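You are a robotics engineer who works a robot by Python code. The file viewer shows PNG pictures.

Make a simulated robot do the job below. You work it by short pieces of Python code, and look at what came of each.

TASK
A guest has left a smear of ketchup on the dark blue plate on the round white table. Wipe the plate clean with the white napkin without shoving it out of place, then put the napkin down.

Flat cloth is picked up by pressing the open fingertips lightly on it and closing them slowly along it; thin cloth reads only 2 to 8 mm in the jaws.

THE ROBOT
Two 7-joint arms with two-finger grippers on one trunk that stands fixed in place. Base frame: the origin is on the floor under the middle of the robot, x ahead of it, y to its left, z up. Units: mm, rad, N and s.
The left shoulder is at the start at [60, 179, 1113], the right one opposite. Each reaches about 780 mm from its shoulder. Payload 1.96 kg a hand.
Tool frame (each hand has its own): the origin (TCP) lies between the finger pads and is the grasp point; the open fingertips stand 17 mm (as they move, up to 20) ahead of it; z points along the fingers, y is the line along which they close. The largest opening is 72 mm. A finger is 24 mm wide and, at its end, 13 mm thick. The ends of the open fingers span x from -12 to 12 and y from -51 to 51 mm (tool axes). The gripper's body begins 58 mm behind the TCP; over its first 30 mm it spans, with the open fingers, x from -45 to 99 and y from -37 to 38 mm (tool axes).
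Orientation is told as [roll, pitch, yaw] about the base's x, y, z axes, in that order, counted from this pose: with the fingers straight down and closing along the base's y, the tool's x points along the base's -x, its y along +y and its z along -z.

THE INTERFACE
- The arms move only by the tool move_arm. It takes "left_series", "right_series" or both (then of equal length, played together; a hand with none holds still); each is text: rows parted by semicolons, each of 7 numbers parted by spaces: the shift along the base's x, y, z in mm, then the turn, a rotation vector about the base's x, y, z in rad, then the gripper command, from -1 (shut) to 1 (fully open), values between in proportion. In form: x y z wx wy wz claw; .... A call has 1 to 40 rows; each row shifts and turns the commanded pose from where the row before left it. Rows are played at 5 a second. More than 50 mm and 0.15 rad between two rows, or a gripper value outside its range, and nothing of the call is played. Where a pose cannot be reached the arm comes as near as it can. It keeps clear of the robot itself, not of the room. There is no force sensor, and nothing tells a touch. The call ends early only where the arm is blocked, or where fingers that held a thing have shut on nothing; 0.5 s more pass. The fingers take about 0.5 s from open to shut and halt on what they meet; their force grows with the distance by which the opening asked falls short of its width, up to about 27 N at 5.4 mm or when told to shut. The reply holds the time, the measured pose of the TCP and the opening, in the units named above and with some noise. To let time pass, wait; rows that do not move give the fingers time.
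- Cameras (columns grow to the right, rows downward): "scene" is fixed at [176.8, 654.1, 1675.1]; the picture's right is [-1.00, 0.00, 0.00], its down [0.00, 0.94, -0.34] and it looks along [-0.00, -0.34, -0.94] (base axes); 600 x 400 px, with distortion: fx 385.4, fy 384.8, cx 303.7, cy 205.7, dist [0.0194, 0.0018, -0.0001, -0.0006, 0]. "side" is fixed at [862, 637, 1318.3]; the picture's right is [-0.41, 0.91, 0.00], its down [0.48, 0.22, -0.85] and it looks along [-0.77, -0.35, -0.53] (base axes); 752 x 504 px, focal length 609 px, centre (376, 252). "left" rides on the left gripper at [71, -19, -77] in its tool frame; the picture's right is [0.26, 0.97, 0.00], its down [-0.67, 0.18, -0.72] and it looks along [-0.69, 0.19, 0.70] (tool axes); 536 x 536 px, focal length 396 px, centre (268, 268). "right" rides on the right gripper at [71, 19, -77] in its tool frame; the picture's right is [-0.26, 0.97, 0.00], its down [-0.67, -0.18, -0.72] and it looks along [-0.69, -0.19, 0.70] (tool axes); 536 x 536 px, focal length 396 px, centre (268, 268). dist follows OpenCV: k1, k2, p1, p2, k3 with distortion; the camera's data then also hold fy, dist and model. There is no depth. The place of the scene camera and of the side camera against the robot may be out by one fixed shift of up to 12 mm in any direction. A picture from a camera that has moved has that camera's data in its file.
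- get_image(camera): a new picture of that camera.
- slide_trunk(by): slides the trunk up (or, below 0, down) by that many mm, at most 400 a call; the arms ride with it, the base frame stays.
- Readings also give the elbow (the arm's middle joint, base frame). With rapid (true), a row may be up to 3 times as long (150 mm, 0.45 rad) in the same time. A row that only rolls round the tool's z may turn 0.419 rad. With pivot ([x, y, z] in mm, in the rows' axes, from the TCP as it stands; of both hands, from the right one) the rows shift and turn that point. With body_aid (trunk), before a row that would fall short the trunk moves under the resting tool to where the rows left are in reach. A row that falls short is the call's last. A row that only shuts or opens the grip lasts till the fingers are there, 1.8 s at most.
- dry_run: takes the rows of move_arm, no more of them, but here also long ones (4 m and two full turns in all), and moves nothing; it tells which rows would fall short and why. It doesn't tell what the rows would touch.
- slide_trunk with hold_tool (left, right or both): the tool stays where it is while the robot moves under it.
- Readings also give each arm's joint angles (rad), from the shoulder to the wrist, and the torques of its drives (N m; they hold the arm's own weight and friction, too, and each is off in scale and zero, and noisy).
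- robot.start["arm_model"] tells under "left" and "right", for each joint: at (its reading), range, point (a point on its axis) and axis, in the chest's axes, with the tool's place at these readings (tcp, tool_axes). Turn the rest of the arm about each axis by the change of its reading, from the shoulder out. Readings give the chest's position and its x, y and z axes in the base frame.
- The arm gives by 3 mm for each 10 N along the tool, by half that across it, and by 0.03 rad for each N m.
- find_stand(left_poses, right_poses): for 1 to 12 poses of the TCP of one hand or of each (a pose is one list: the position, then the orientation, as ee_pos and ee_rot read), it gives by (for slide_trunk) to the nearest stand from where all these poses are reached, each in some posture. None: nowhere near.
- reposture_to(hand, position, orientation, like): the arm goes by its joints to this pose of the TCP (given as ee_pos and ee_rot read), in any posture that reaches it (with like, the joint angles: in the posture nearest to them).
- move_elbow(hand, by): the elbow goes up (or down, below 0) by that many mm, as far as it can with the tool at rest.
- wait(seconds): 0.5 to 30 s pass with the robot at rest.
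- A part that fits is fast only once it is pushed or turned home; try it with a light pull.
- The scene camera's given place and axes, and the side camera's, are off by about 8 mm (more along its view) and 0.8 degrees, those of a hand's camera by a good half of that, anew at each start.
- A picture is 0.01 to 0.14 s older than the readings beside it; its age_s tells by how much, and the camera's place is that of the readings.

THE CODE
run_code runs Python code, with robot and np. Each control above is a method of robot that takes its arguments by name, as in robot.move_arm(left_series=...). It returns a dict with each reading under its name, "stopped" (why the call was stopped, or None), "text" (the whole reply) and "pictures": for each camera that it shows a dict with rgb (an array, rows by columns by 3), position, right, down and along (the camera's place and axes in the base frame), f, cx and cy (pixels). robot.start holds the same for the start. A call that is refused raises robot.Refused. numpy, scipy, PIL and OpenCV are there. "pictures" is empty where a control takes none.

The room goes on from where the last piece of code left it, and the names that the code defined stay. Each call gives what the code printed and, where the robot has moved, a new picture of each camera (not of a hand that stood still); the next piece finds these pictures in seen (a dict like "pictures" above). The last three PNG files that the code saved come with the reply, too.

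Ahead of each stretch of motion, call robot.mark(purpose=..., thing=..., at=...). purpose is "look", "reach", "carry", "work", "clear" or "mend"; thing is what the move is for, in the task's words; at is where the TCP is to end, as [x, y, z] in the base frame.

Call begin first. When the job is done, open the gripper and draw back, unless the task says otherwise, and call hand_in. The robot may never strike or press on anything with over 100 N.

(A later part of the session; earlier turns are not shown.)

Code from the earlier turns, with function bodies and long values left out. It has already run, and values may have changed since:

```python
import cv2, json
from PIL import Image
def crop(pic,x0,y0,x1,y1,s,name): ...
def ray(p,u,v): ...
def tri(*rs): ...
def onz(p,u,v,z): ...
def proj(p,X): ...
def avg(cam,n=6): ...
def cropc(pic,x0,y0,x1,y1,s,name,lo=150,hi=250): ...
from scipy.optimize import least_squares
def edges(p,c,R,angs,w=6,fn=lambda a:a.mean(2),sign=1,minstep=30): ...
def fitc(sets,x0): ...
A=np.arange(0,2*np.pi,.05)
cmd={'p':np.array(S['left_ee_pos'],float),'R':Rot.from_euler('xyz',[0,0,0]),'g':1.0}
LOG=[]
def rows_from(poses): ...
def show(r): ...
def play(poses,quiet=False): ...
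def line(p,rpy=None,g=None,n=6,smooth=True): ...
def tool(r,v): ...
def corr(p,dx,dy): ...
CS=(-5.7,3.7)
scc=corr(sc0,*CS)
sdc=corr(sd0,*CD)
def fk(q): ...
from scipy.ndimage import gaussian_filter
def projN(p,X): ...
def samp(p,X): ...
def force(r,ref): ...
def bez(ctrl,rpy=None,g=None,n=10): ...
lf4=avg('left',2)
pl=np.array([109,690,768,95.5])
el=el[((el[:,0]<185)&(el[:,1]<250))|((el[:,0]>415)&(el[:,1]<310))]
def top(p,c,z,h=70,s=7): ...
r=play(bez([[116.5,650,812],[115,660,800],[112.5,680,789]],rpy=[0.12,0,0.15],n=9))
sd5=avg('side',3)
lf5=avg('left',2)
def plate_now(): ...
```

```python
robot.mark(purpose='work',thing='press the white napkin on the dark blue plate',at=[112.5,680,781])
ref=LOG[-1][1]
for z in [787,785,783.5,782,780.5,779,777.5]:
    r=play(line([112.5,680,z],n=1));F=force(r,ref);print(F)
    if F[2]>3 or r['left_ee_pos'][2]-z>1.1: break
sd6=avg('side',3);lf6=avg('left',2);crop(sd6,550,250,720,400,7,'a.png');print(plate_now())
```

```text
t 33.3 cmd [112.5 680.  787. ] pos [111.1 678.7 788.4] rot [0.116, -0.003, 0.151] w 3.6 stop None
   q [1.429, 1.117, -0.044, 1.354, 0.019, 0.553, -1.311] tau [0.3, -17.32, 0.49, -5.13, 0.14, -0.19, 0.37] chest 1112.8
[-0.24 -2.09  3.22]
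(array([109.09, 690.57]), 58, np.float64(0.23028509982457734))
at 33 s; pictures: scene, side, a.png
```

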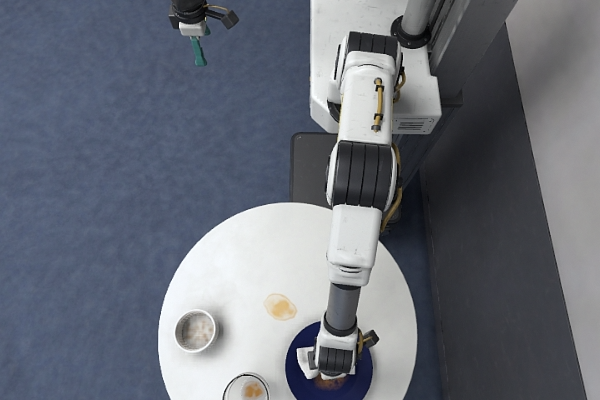

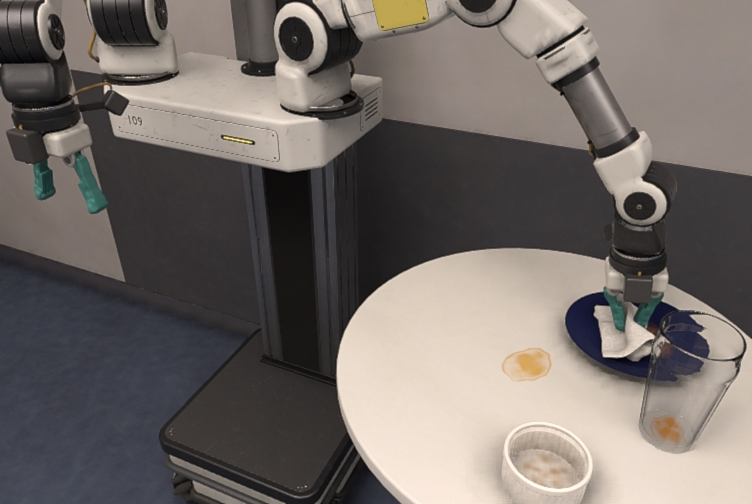

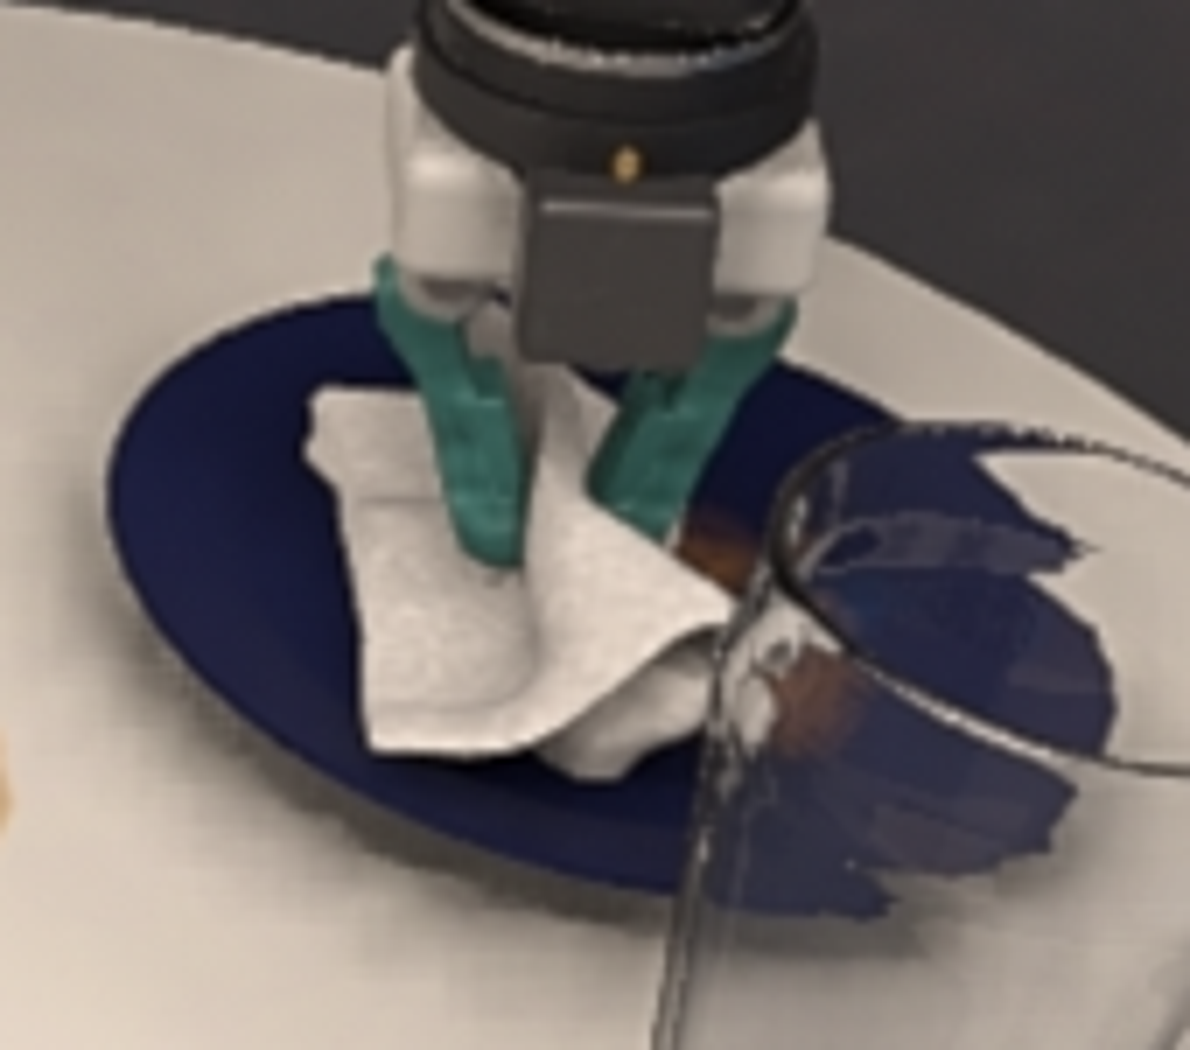

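```python
for z in [785,783.5,782,780.5,779,777.5]:
    r=play(line([112.5,680,z],n=1));F=force(r,ref);print(F)
    if F[2]>4 or r['left_ee_pos'][2]-z>1.7 or (F[2]>2.5 and r['left_ee_pos'][2]-z>1.1): break
sd6=avg('side',3);lf6=avg('left',2);crop(sd6,550,250,720,400,7,'a.png');print(plate_now())
```

```text
t 33.8 cmd [112.5 680.  785. ] pos [110.5 678.2 785.6] rot [0.116, -0.005, 0.151] w 3.6 stop None
   q [1.429, 1.124, -0.044, 1.351, 0.019, 0.552, -1.311] tau [0.48, -17.41, 0.53, -5.03, 0.14, -0.15, 0.34] chest 1112.8
[-0.06 -1.65  2.79]
t 34.3 cmd [112.5 680.  783.5] pos [110.  678.7 785.8] rot [0.116, -0.005, 0.151] w 3.6 stop None
   q [1.431, 1.126, -0.042, 1.351, 0.019, 0.548, -1.312] tau [0.57, -17.14, 0.51, -5.1, 0.14, -0.11, 0.34] chest 1112.8
[ 0.   -2.12  3.57]
(array([109.09, 690.58]), 57, np.float64(0.21655567747264115))
at 34 s; pictures: scene, left, side, a.png
```

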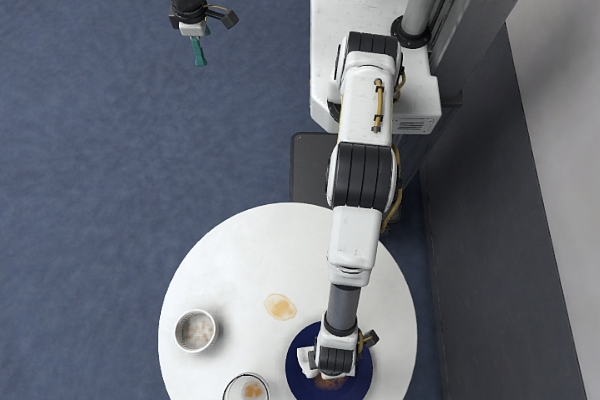

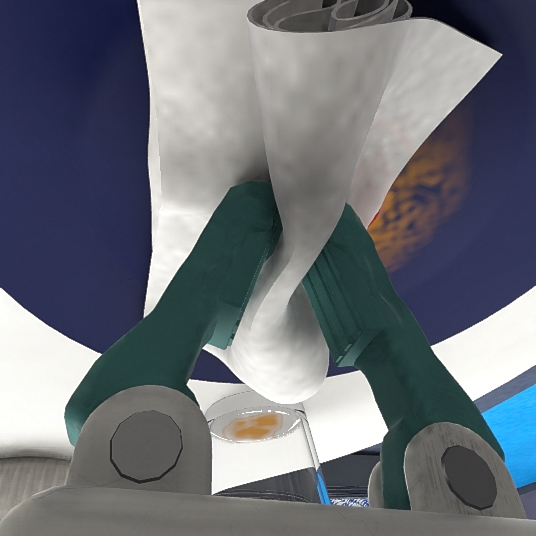

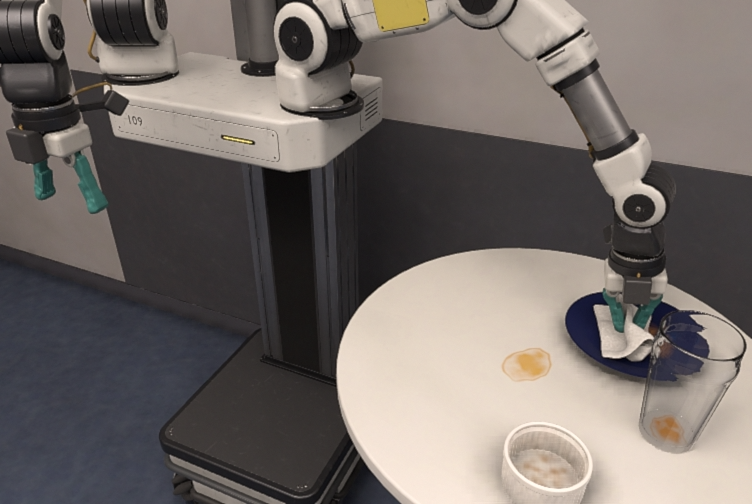

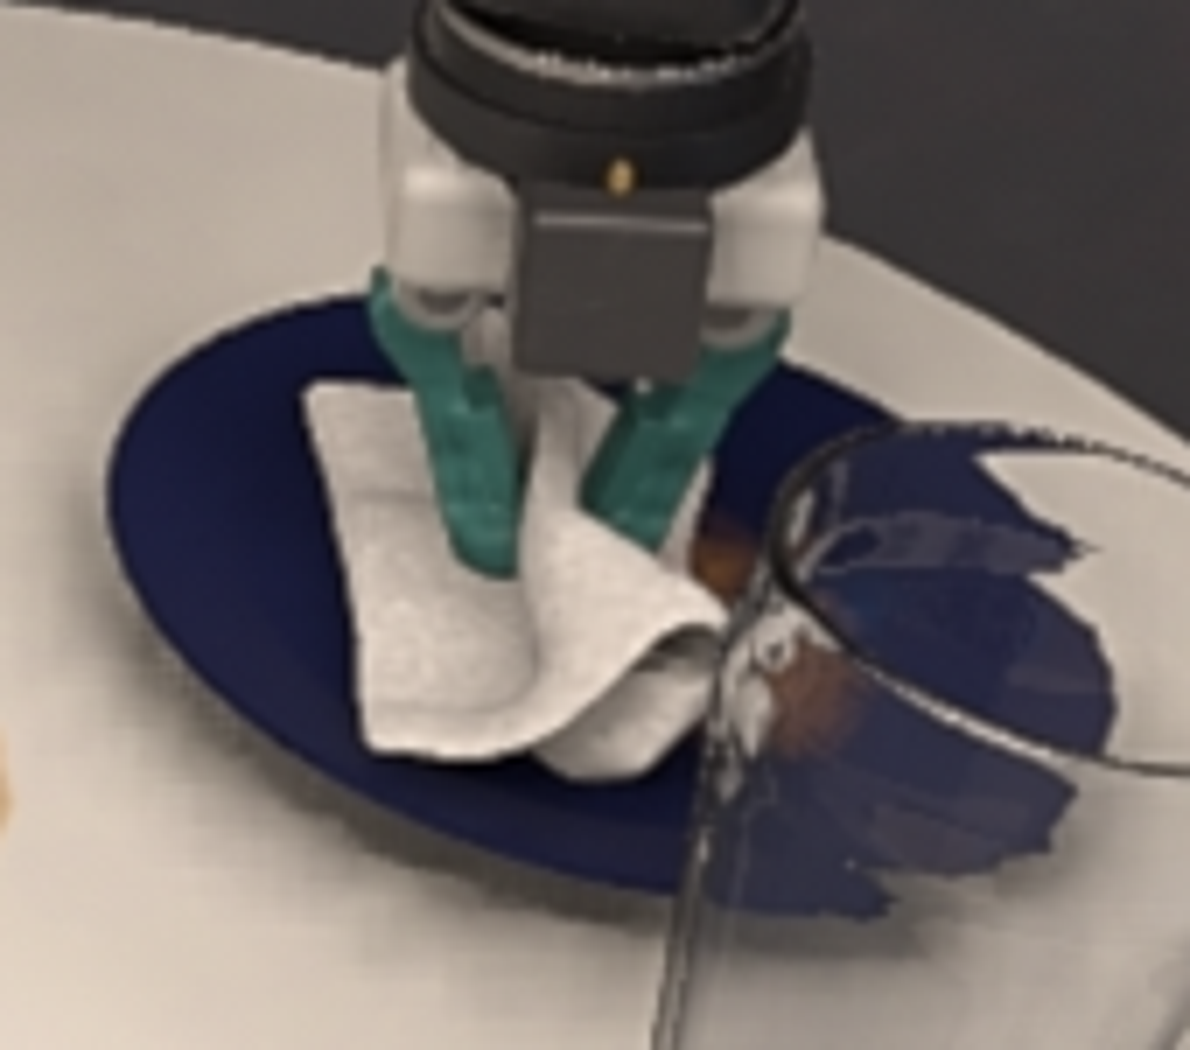

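```python
for z in [782,780.8,779.6,778.4,777.2,776]:
    r=play(line([112.5,680,z],n=1));F=force(r,ref);print(F)
    if r['left_joint torques'][1]>-16.5 or r['left_ee_pos'][2]-z>3: break
sd6=avg('side',3);lf6=avg('left',2);crop(sd6,550,250,720,400,7,'a.png');print(plate_now())
```

```text
t 35.0 cmd [112.5 680.  782. ] pos [111.  678.9 782.2] rot [0.118, -0.005, 0.151] w 3.6 stop None
   q [1.431, 1.131, -0.042, 1.349, 0.019, 0.546, -1.312] tau [0.81, -17.48, 0.7, -4.62, 0.13, -0.14, 0.29] chest 1112.8
[ 0.2  -0.54  2.04]
t 35.8 cmd [112.5 680.  780.8] pos [111.  679.4 781.9] rot [0.116, -0.003, 0.151] w 3.6 stop None
   q [1.429, 1.136, -0.044, 1.342, 0.019, 0.548, -1.311] tau [0.93, -18.05, 0.53, -4.6, 0.14, -0.15, 0.3] chest 1112.8
[0.54 0.2  0.46]
t 36.4 cmd [112.5 680.  779.6] pos [110.3 678.3 781.8] rot [0.118, -0.005, 0.151] w 3.6 stop None
   q [1.429, 1.138, -0.042, 1.342, 0.019, 0.546, -1.311] tau [0.07, -17.24, 0.47, -5.05, 0.15, -0.15, 0.38] chest 1112.8
[-0.43 -1.87  3.28]
t 36.8 cmd [112.5 680.  778.4] pos [109.9 678.2 781.3] rot [0.118, -0.005, 0.151] w 3.6 stop None
   q [1.431, 1.14, -0.042, 1.34, 0.019, 0.545, -1.311] tau [0.68, -16.9, 0.55, -4.43, 0.16, -0.07, 0.31] chest 1112.8
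[ 0.22 -0.67  3.23]
t 37.2 cmd [112.5 680.  777.2] pos [110.9 678.1 780. ] rot [0.118, -0.005, 0.151] w 3.6 stop None
   q [1.429, 1.141, -0.042, 1.339, 0.019, 0.545, -1.311] tau [-0.2, -15.38, 0.54, -4.02, 0.2, -0.08, 0.37] chest 1112.9
[-0.66 -1.52  6.81]
(array([109.09, 690.56]), 60, np.float64(0.23271795160831488))
at 37 s; pictures: scene, left, side, a.png
```

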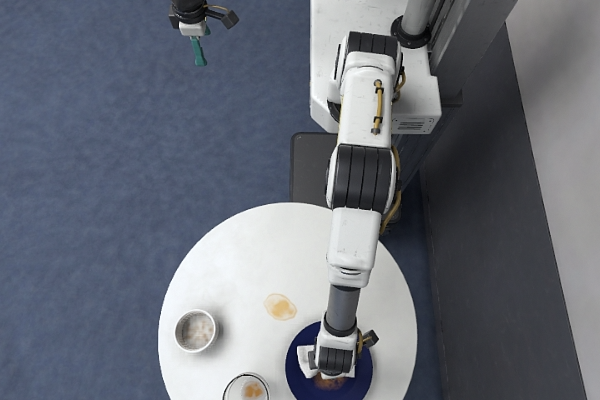

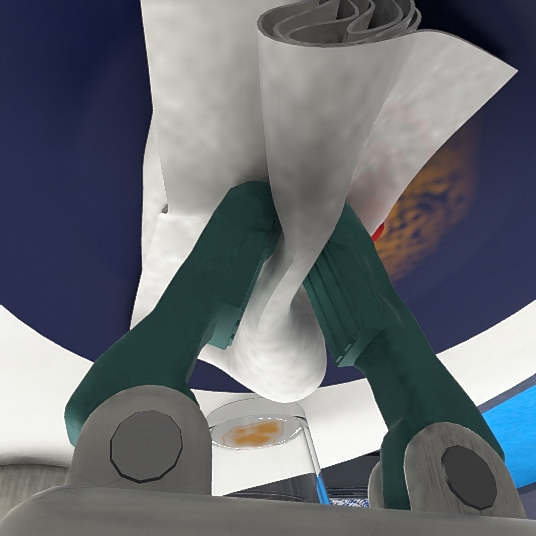

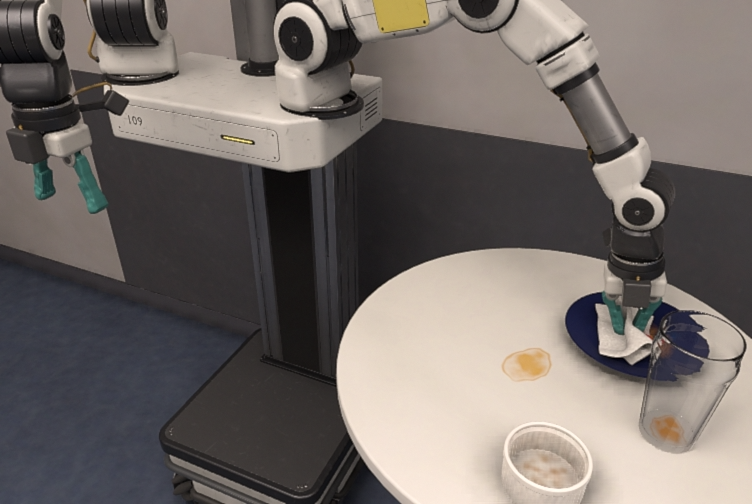

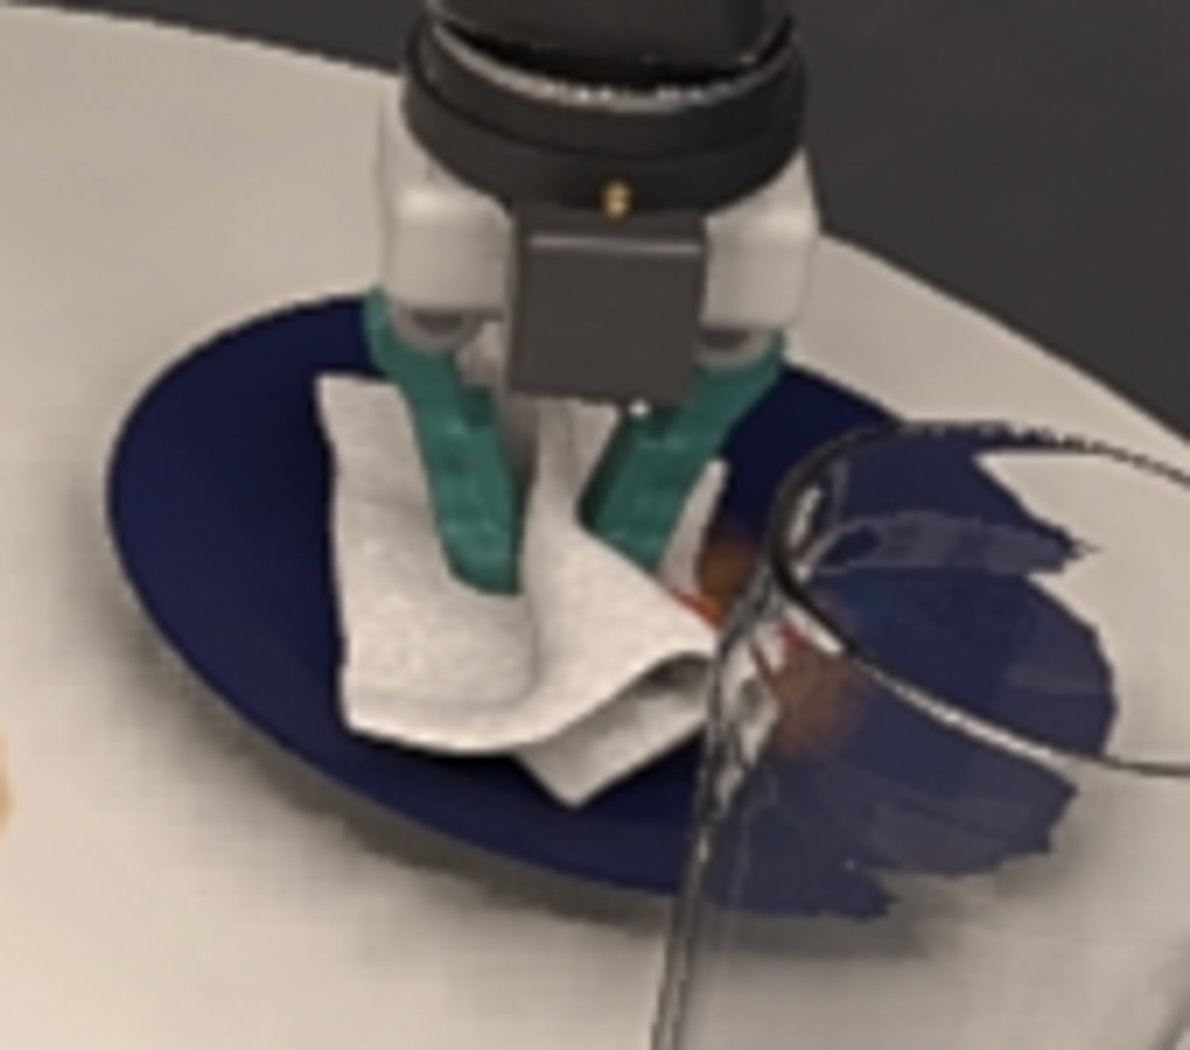

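```python
robot.mark(purpose='work',thing='wipe the ketchup off the dark blue plate',at=[107,715,778.2])
r=play(line([107,715,778.2],n=6));print(force(r,ref))
sd7=avg('side',3);lf7=avg('left',2);crop(sd7,550,250,720,400,7,'a.png');print(plate_now())
```

```text
t 38.7 cmd [107.  715.  778.2] pos [105.4 713.2 780.2] rot [0.115, -0.002, 0.149] w 3.6 stop None
   q [1.456, 1.255, -0.038, 1.098, 0.017, 0.675, -1.328] tau [0.31, -17.44, 0.45, -4.7, 0.14, -0.3, 0.36] chest 1112.8
[-0.07 -1.22  2.41]
(array([109.07, 690.54]), 68, np.float64(0.21121233677388318))
at 40 s; pictures: scene, left, side, a.png
```

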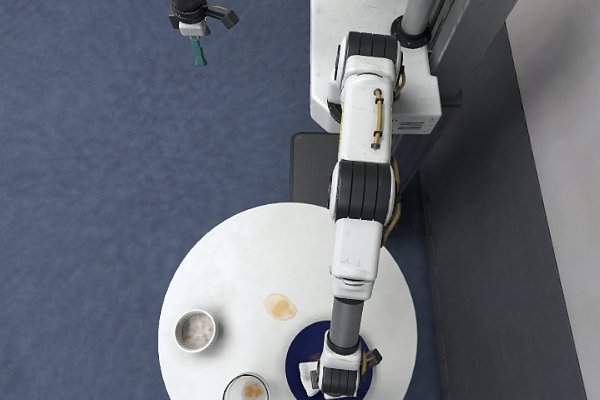

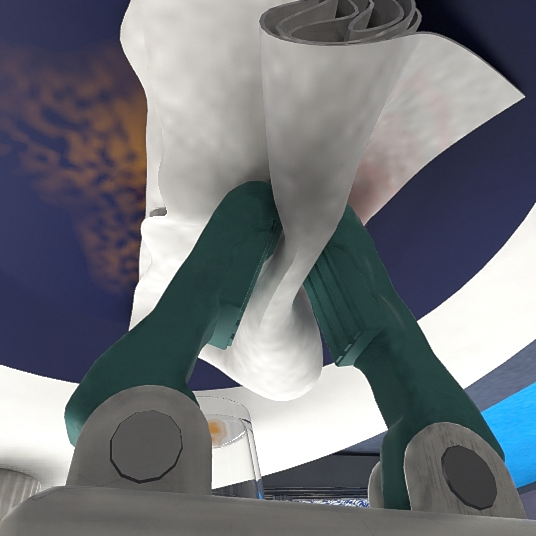

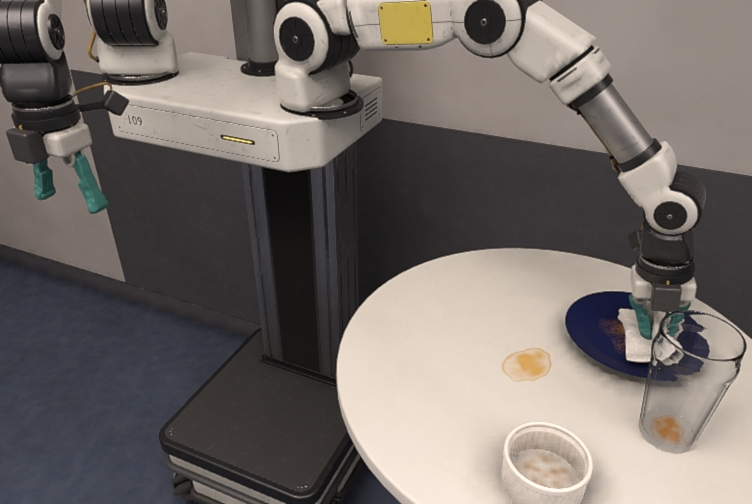

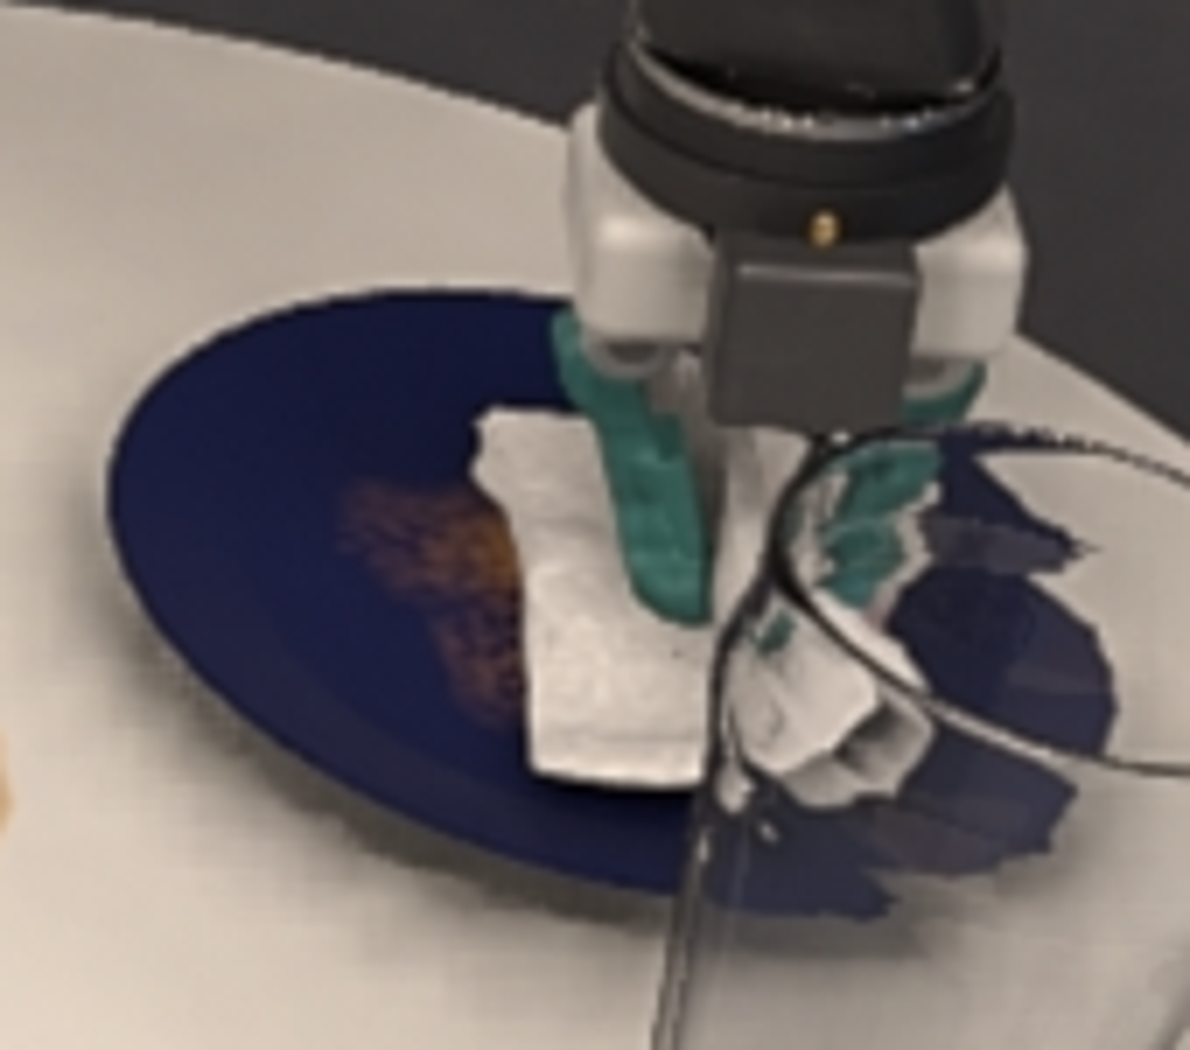

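```python
robot.mark(purpose='work',thing='wipe the ketchup off the dark blue plate',at=[114,652,778])
r=play(line([114,652,778.0],n=9));print(force(r,ref))
sd8=avg('side',3);lf8=avg('left',2);sc8=avg('scene',3);crop(sd8,550,250,720,400,7,'a.png');print(plate_now())
crop(lf8,320,100,536,330,4.5,'b.png')
```

```text
t 42.6 cmd [114. 652. 778.] pos [112.3 650.5 779.3] rot [0.12, -0.004, 0.149] w 3.6 stop None
   q [1.419, 1.066, -0.042, 1.506, 0.016, 0.452, -1.3] tau [0.24, -15.24, 0.75, -3.36, 0.17, 0.2, 0.35] chest 1112.8
[-0.23  0.55  6.13]
(array([109.08, 690.5 ]), 59, np.float64(0.22443793754787578))
at 45 s; pictures: scene, left, side, a.png, b.png
```

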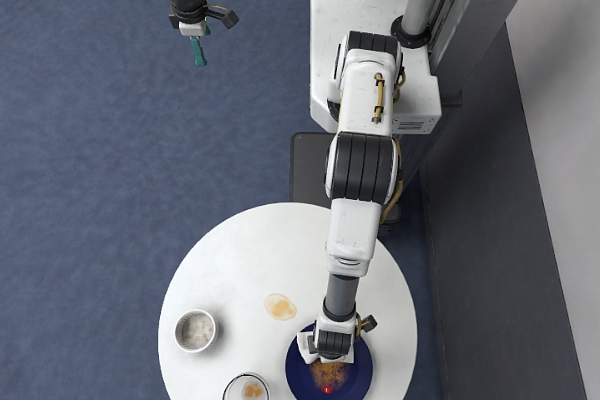

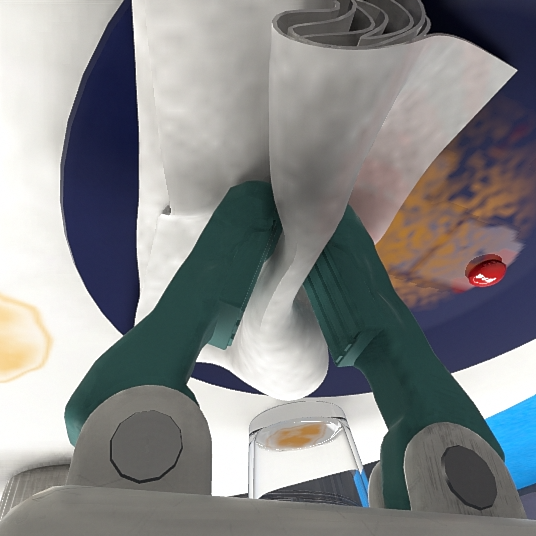

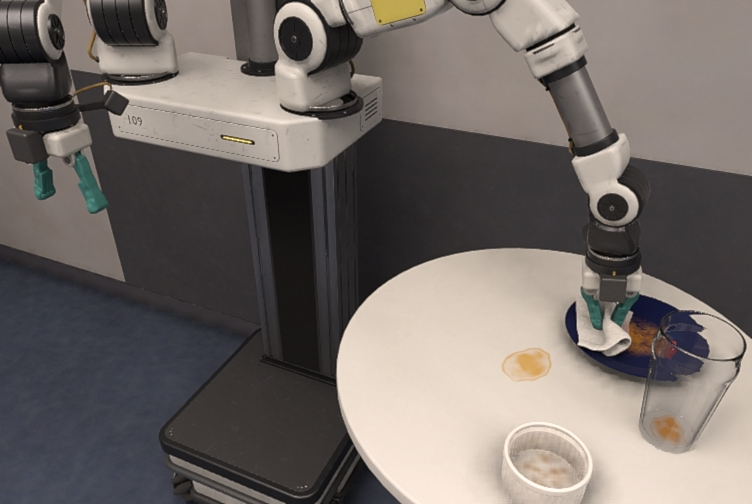

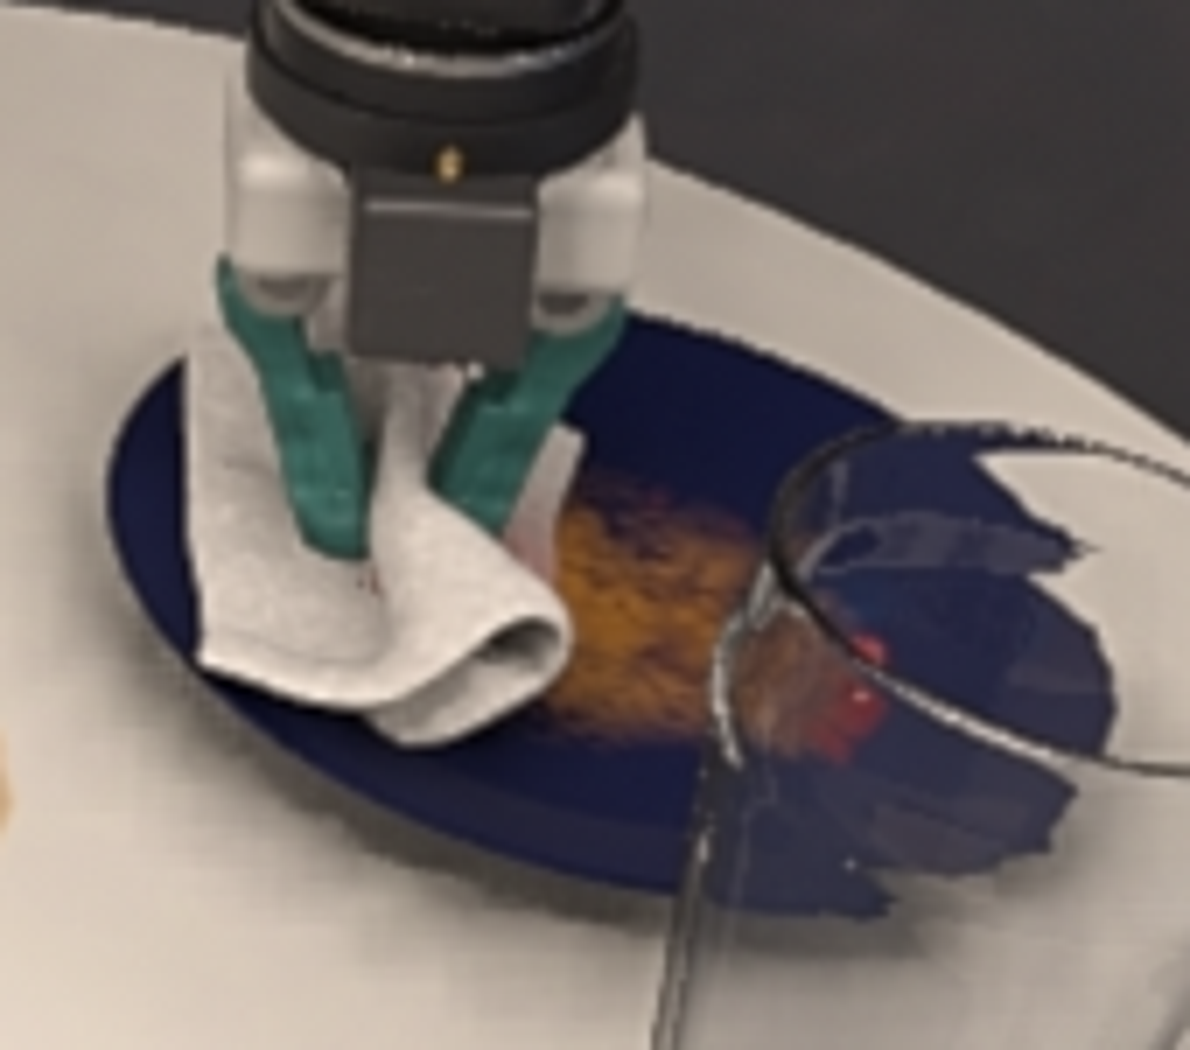

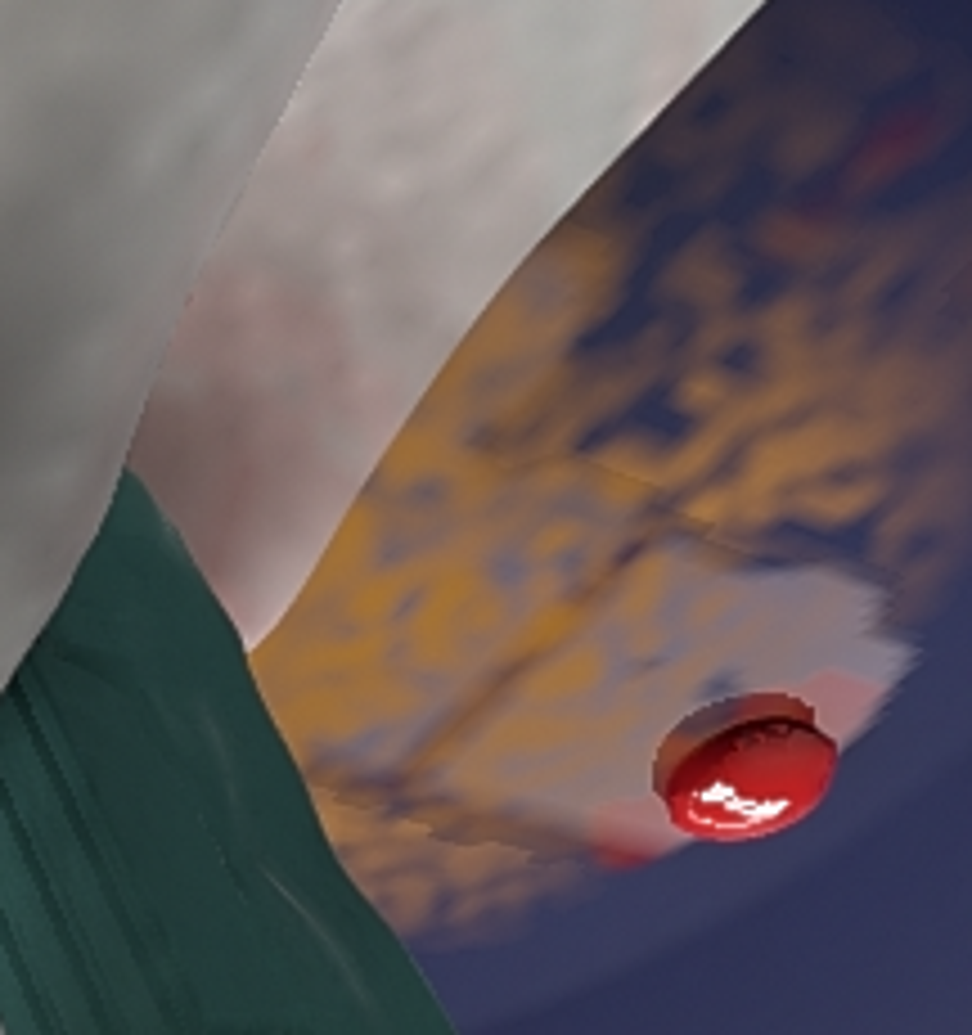

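```python
def grid(im,c,h,s):
    im=im.copy()
    for x in range(int(np.ceil((c[0]-h)/20))*20,int(c[0]+h),20):
        u=int((c[0]-x+h)*s);cv2.line(im,(u,0),(u,8),(0,255,0),1);cv2.putText(im,str(x),(u-12,22),0,.45,(0,255,0),1)
    for y in range(int(np.ceil((c[1]-h)/20))*20,int(c[1]+h),20):
        v=int((y-c[1]+h)*s);cv2.line(im,(0,v),(8,v),(0,255,0),1);cv2.putText(im,str(y),(10,v+4),0,.45,(0,255,0),1)
    return im
def tops(lst,name,c=(109,695),h=75,s=4):
    Image.fromarray(np.hstack([grid(top(p,c,z,h,s),c,h,s) for p,z in lst])).save(name)
tops([(scc,757),(corr(sc8,*CS),757),(lf8,764)],'a.png')
print(onz(corr(sc8,*CS),327.5,390,758),onz(lf8,487,273,765),onz(lf8,518,133,764),onz(lf8,459,289,764),onz(lf8,508,255,764))
```

```text
[113.17 738.15 758.  ] [109.41 740.31 765.  ] [ 63.6 703.4 764. ] [121.04 737.95 764.  ] [100.03 741.65 764.  ]
at 45 s; pictures: a.png
```

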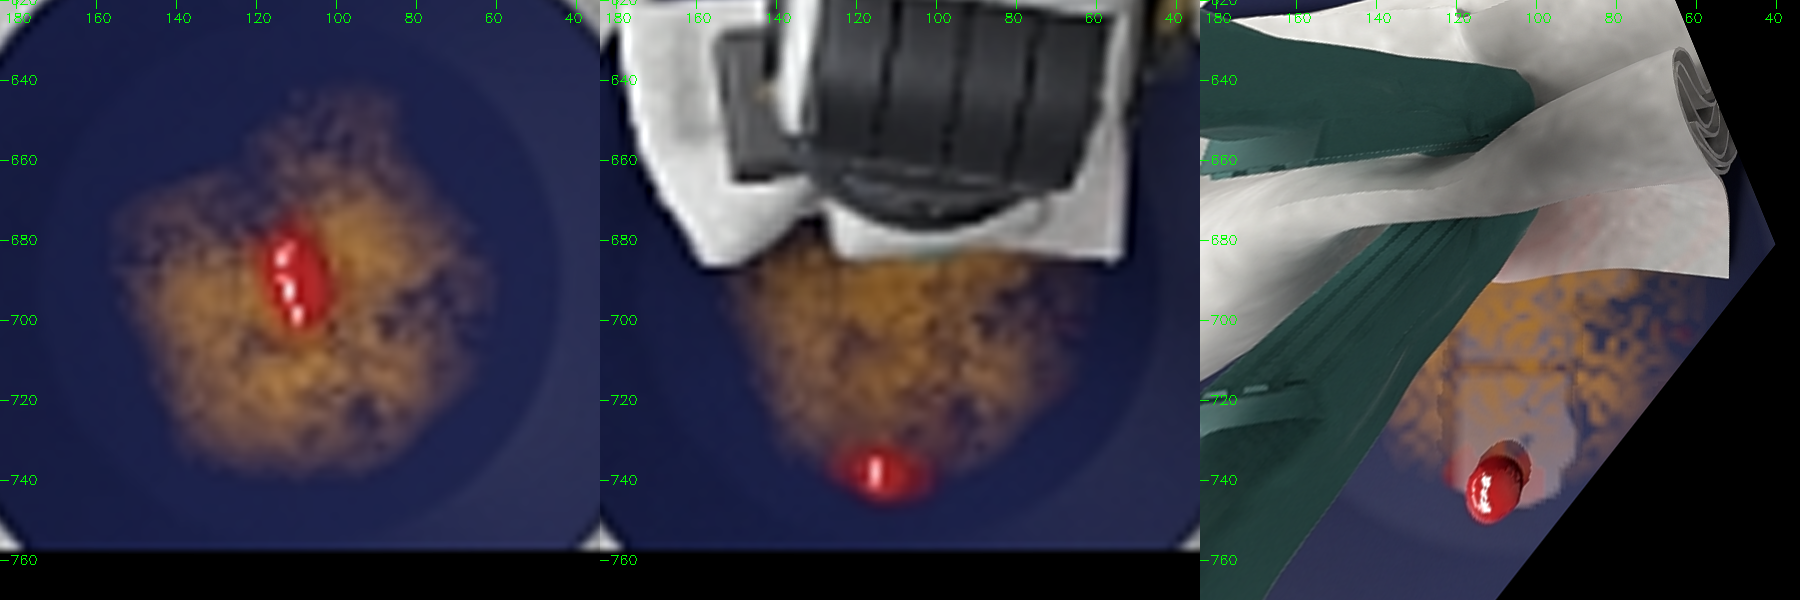

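```python
path=bez([[114,662,818],[111,722,815],[112,741,780.5]],rpy=[0.15,0,0.1],n=11)
path+= [(np.array([112,741,778.8]),path[-1][1],-1)]
print(np.array([p[0] for p in path]))
d=robot.dry_run(left_series=rows_from(path));print(d['text'])
if d['text'].startswith('every'):
    robot.mark(purpose='work',thing='wipe the ketchup off the dark blue plate',at=[112,741,778.8])
    r=play(path);print(force(r,ref));print(plate_now())
    sd9=avg('side',2);crop(sd9,550,250,720,400,7,'a.png')
```

```text
[[114.   652.71 780.51]
 [113.94 655.48 787.1 ]
 [113.74 661.87 795.62]
 [113.35 672.73 803.02]
 [112.84 686.89 806.85]
 [112.34 702.07 806.45]
 [111.97 716.18 802.36]
 [111.81 727.61 795.76]
 [111.83 735.42 788.49]
 [111.94 739.68 782.75]
 [112.   741.   780.5 ]
 [112.   741.   778.8 ]]
every row is in reach
t 51.0 cmd [112.  741.  778.8] pos [110.6 740.4 781.5] rot [0.149, 0.0, 0.102] w 3.6 stop None
   q [1.459, 1.34, -0.028, 0.916, -0.003, 0.735, -1.36] tau [0.37, -17.53, 0.31, -4.9, 0.02, 0.15, 0.39] chest 1112.9
[ 0.21 -0.45  1.42]
(array([109.02, 690.5 ]), 63, np.float64(0.1872055607160661))
at 52 s; pictures: scene, left, side, a.png
```

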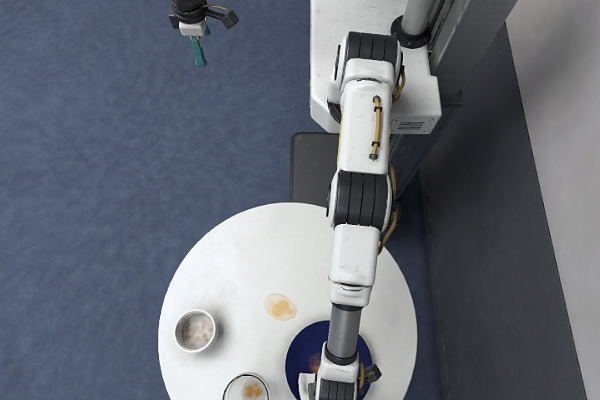

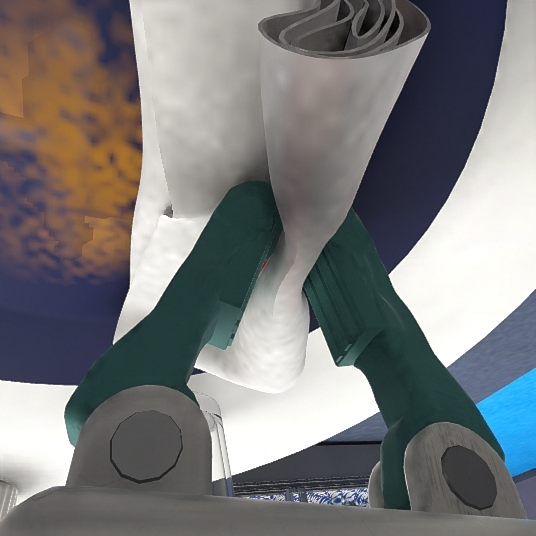

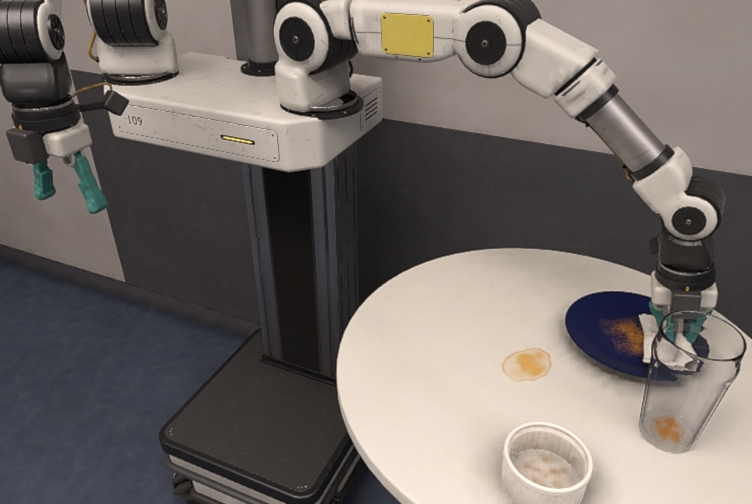

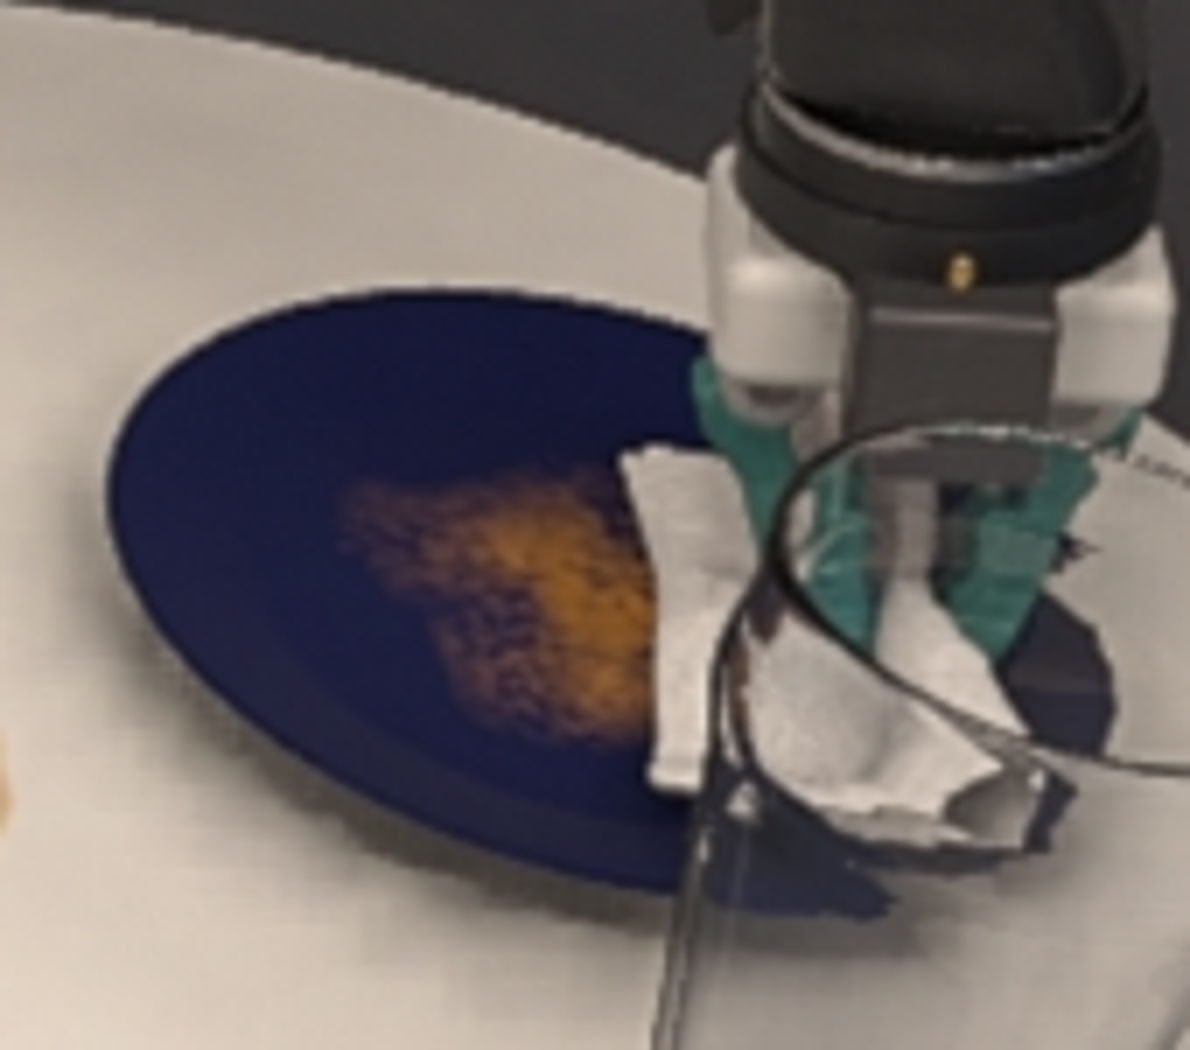

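```python
robot.mark(purpose='work',thing='wipe the ketchup off the dark blue plate',at=[108,672,778.2])
Q=cmd['R']
path=[(np.array([112,741,778.2]),Q,-1)]+[(np.array([p[0],p[1],778.2]),Q,-1) for p,_,_ in line([108,672,778.2],n=12)]
r=play(path);print(force(r,ref));print(plate_now())
sd9=avg('side',3);lf9=avg('left',2);sc9=avg('scene',3)
tops([(scc,757),(corr(sc9,*CS),757),(lf9,764)],'a.png');crop(lf9,320,100,536,330,4.5,'b.png')
```

```text
t 54.9 cmd [108.  672.  778.2] pos [106.6 672.3 780.6] rot [0.151, -0.002, 0.101] w 3.6 stop None
   q [1.443, 1.103, -0.031, 1.424, -0.009, 0.464, -1.346] tau [0.38, -15.98, 0.69, -3.32, 0.15, 0.12, 0.35] chest 1112.8
[0.01 1.32 3.95]
(array([109.05, 690.44]), 57, np.float64(0.22640509442884138))
at 55 s; pictures: scene, left, side, a.png, b.png
```

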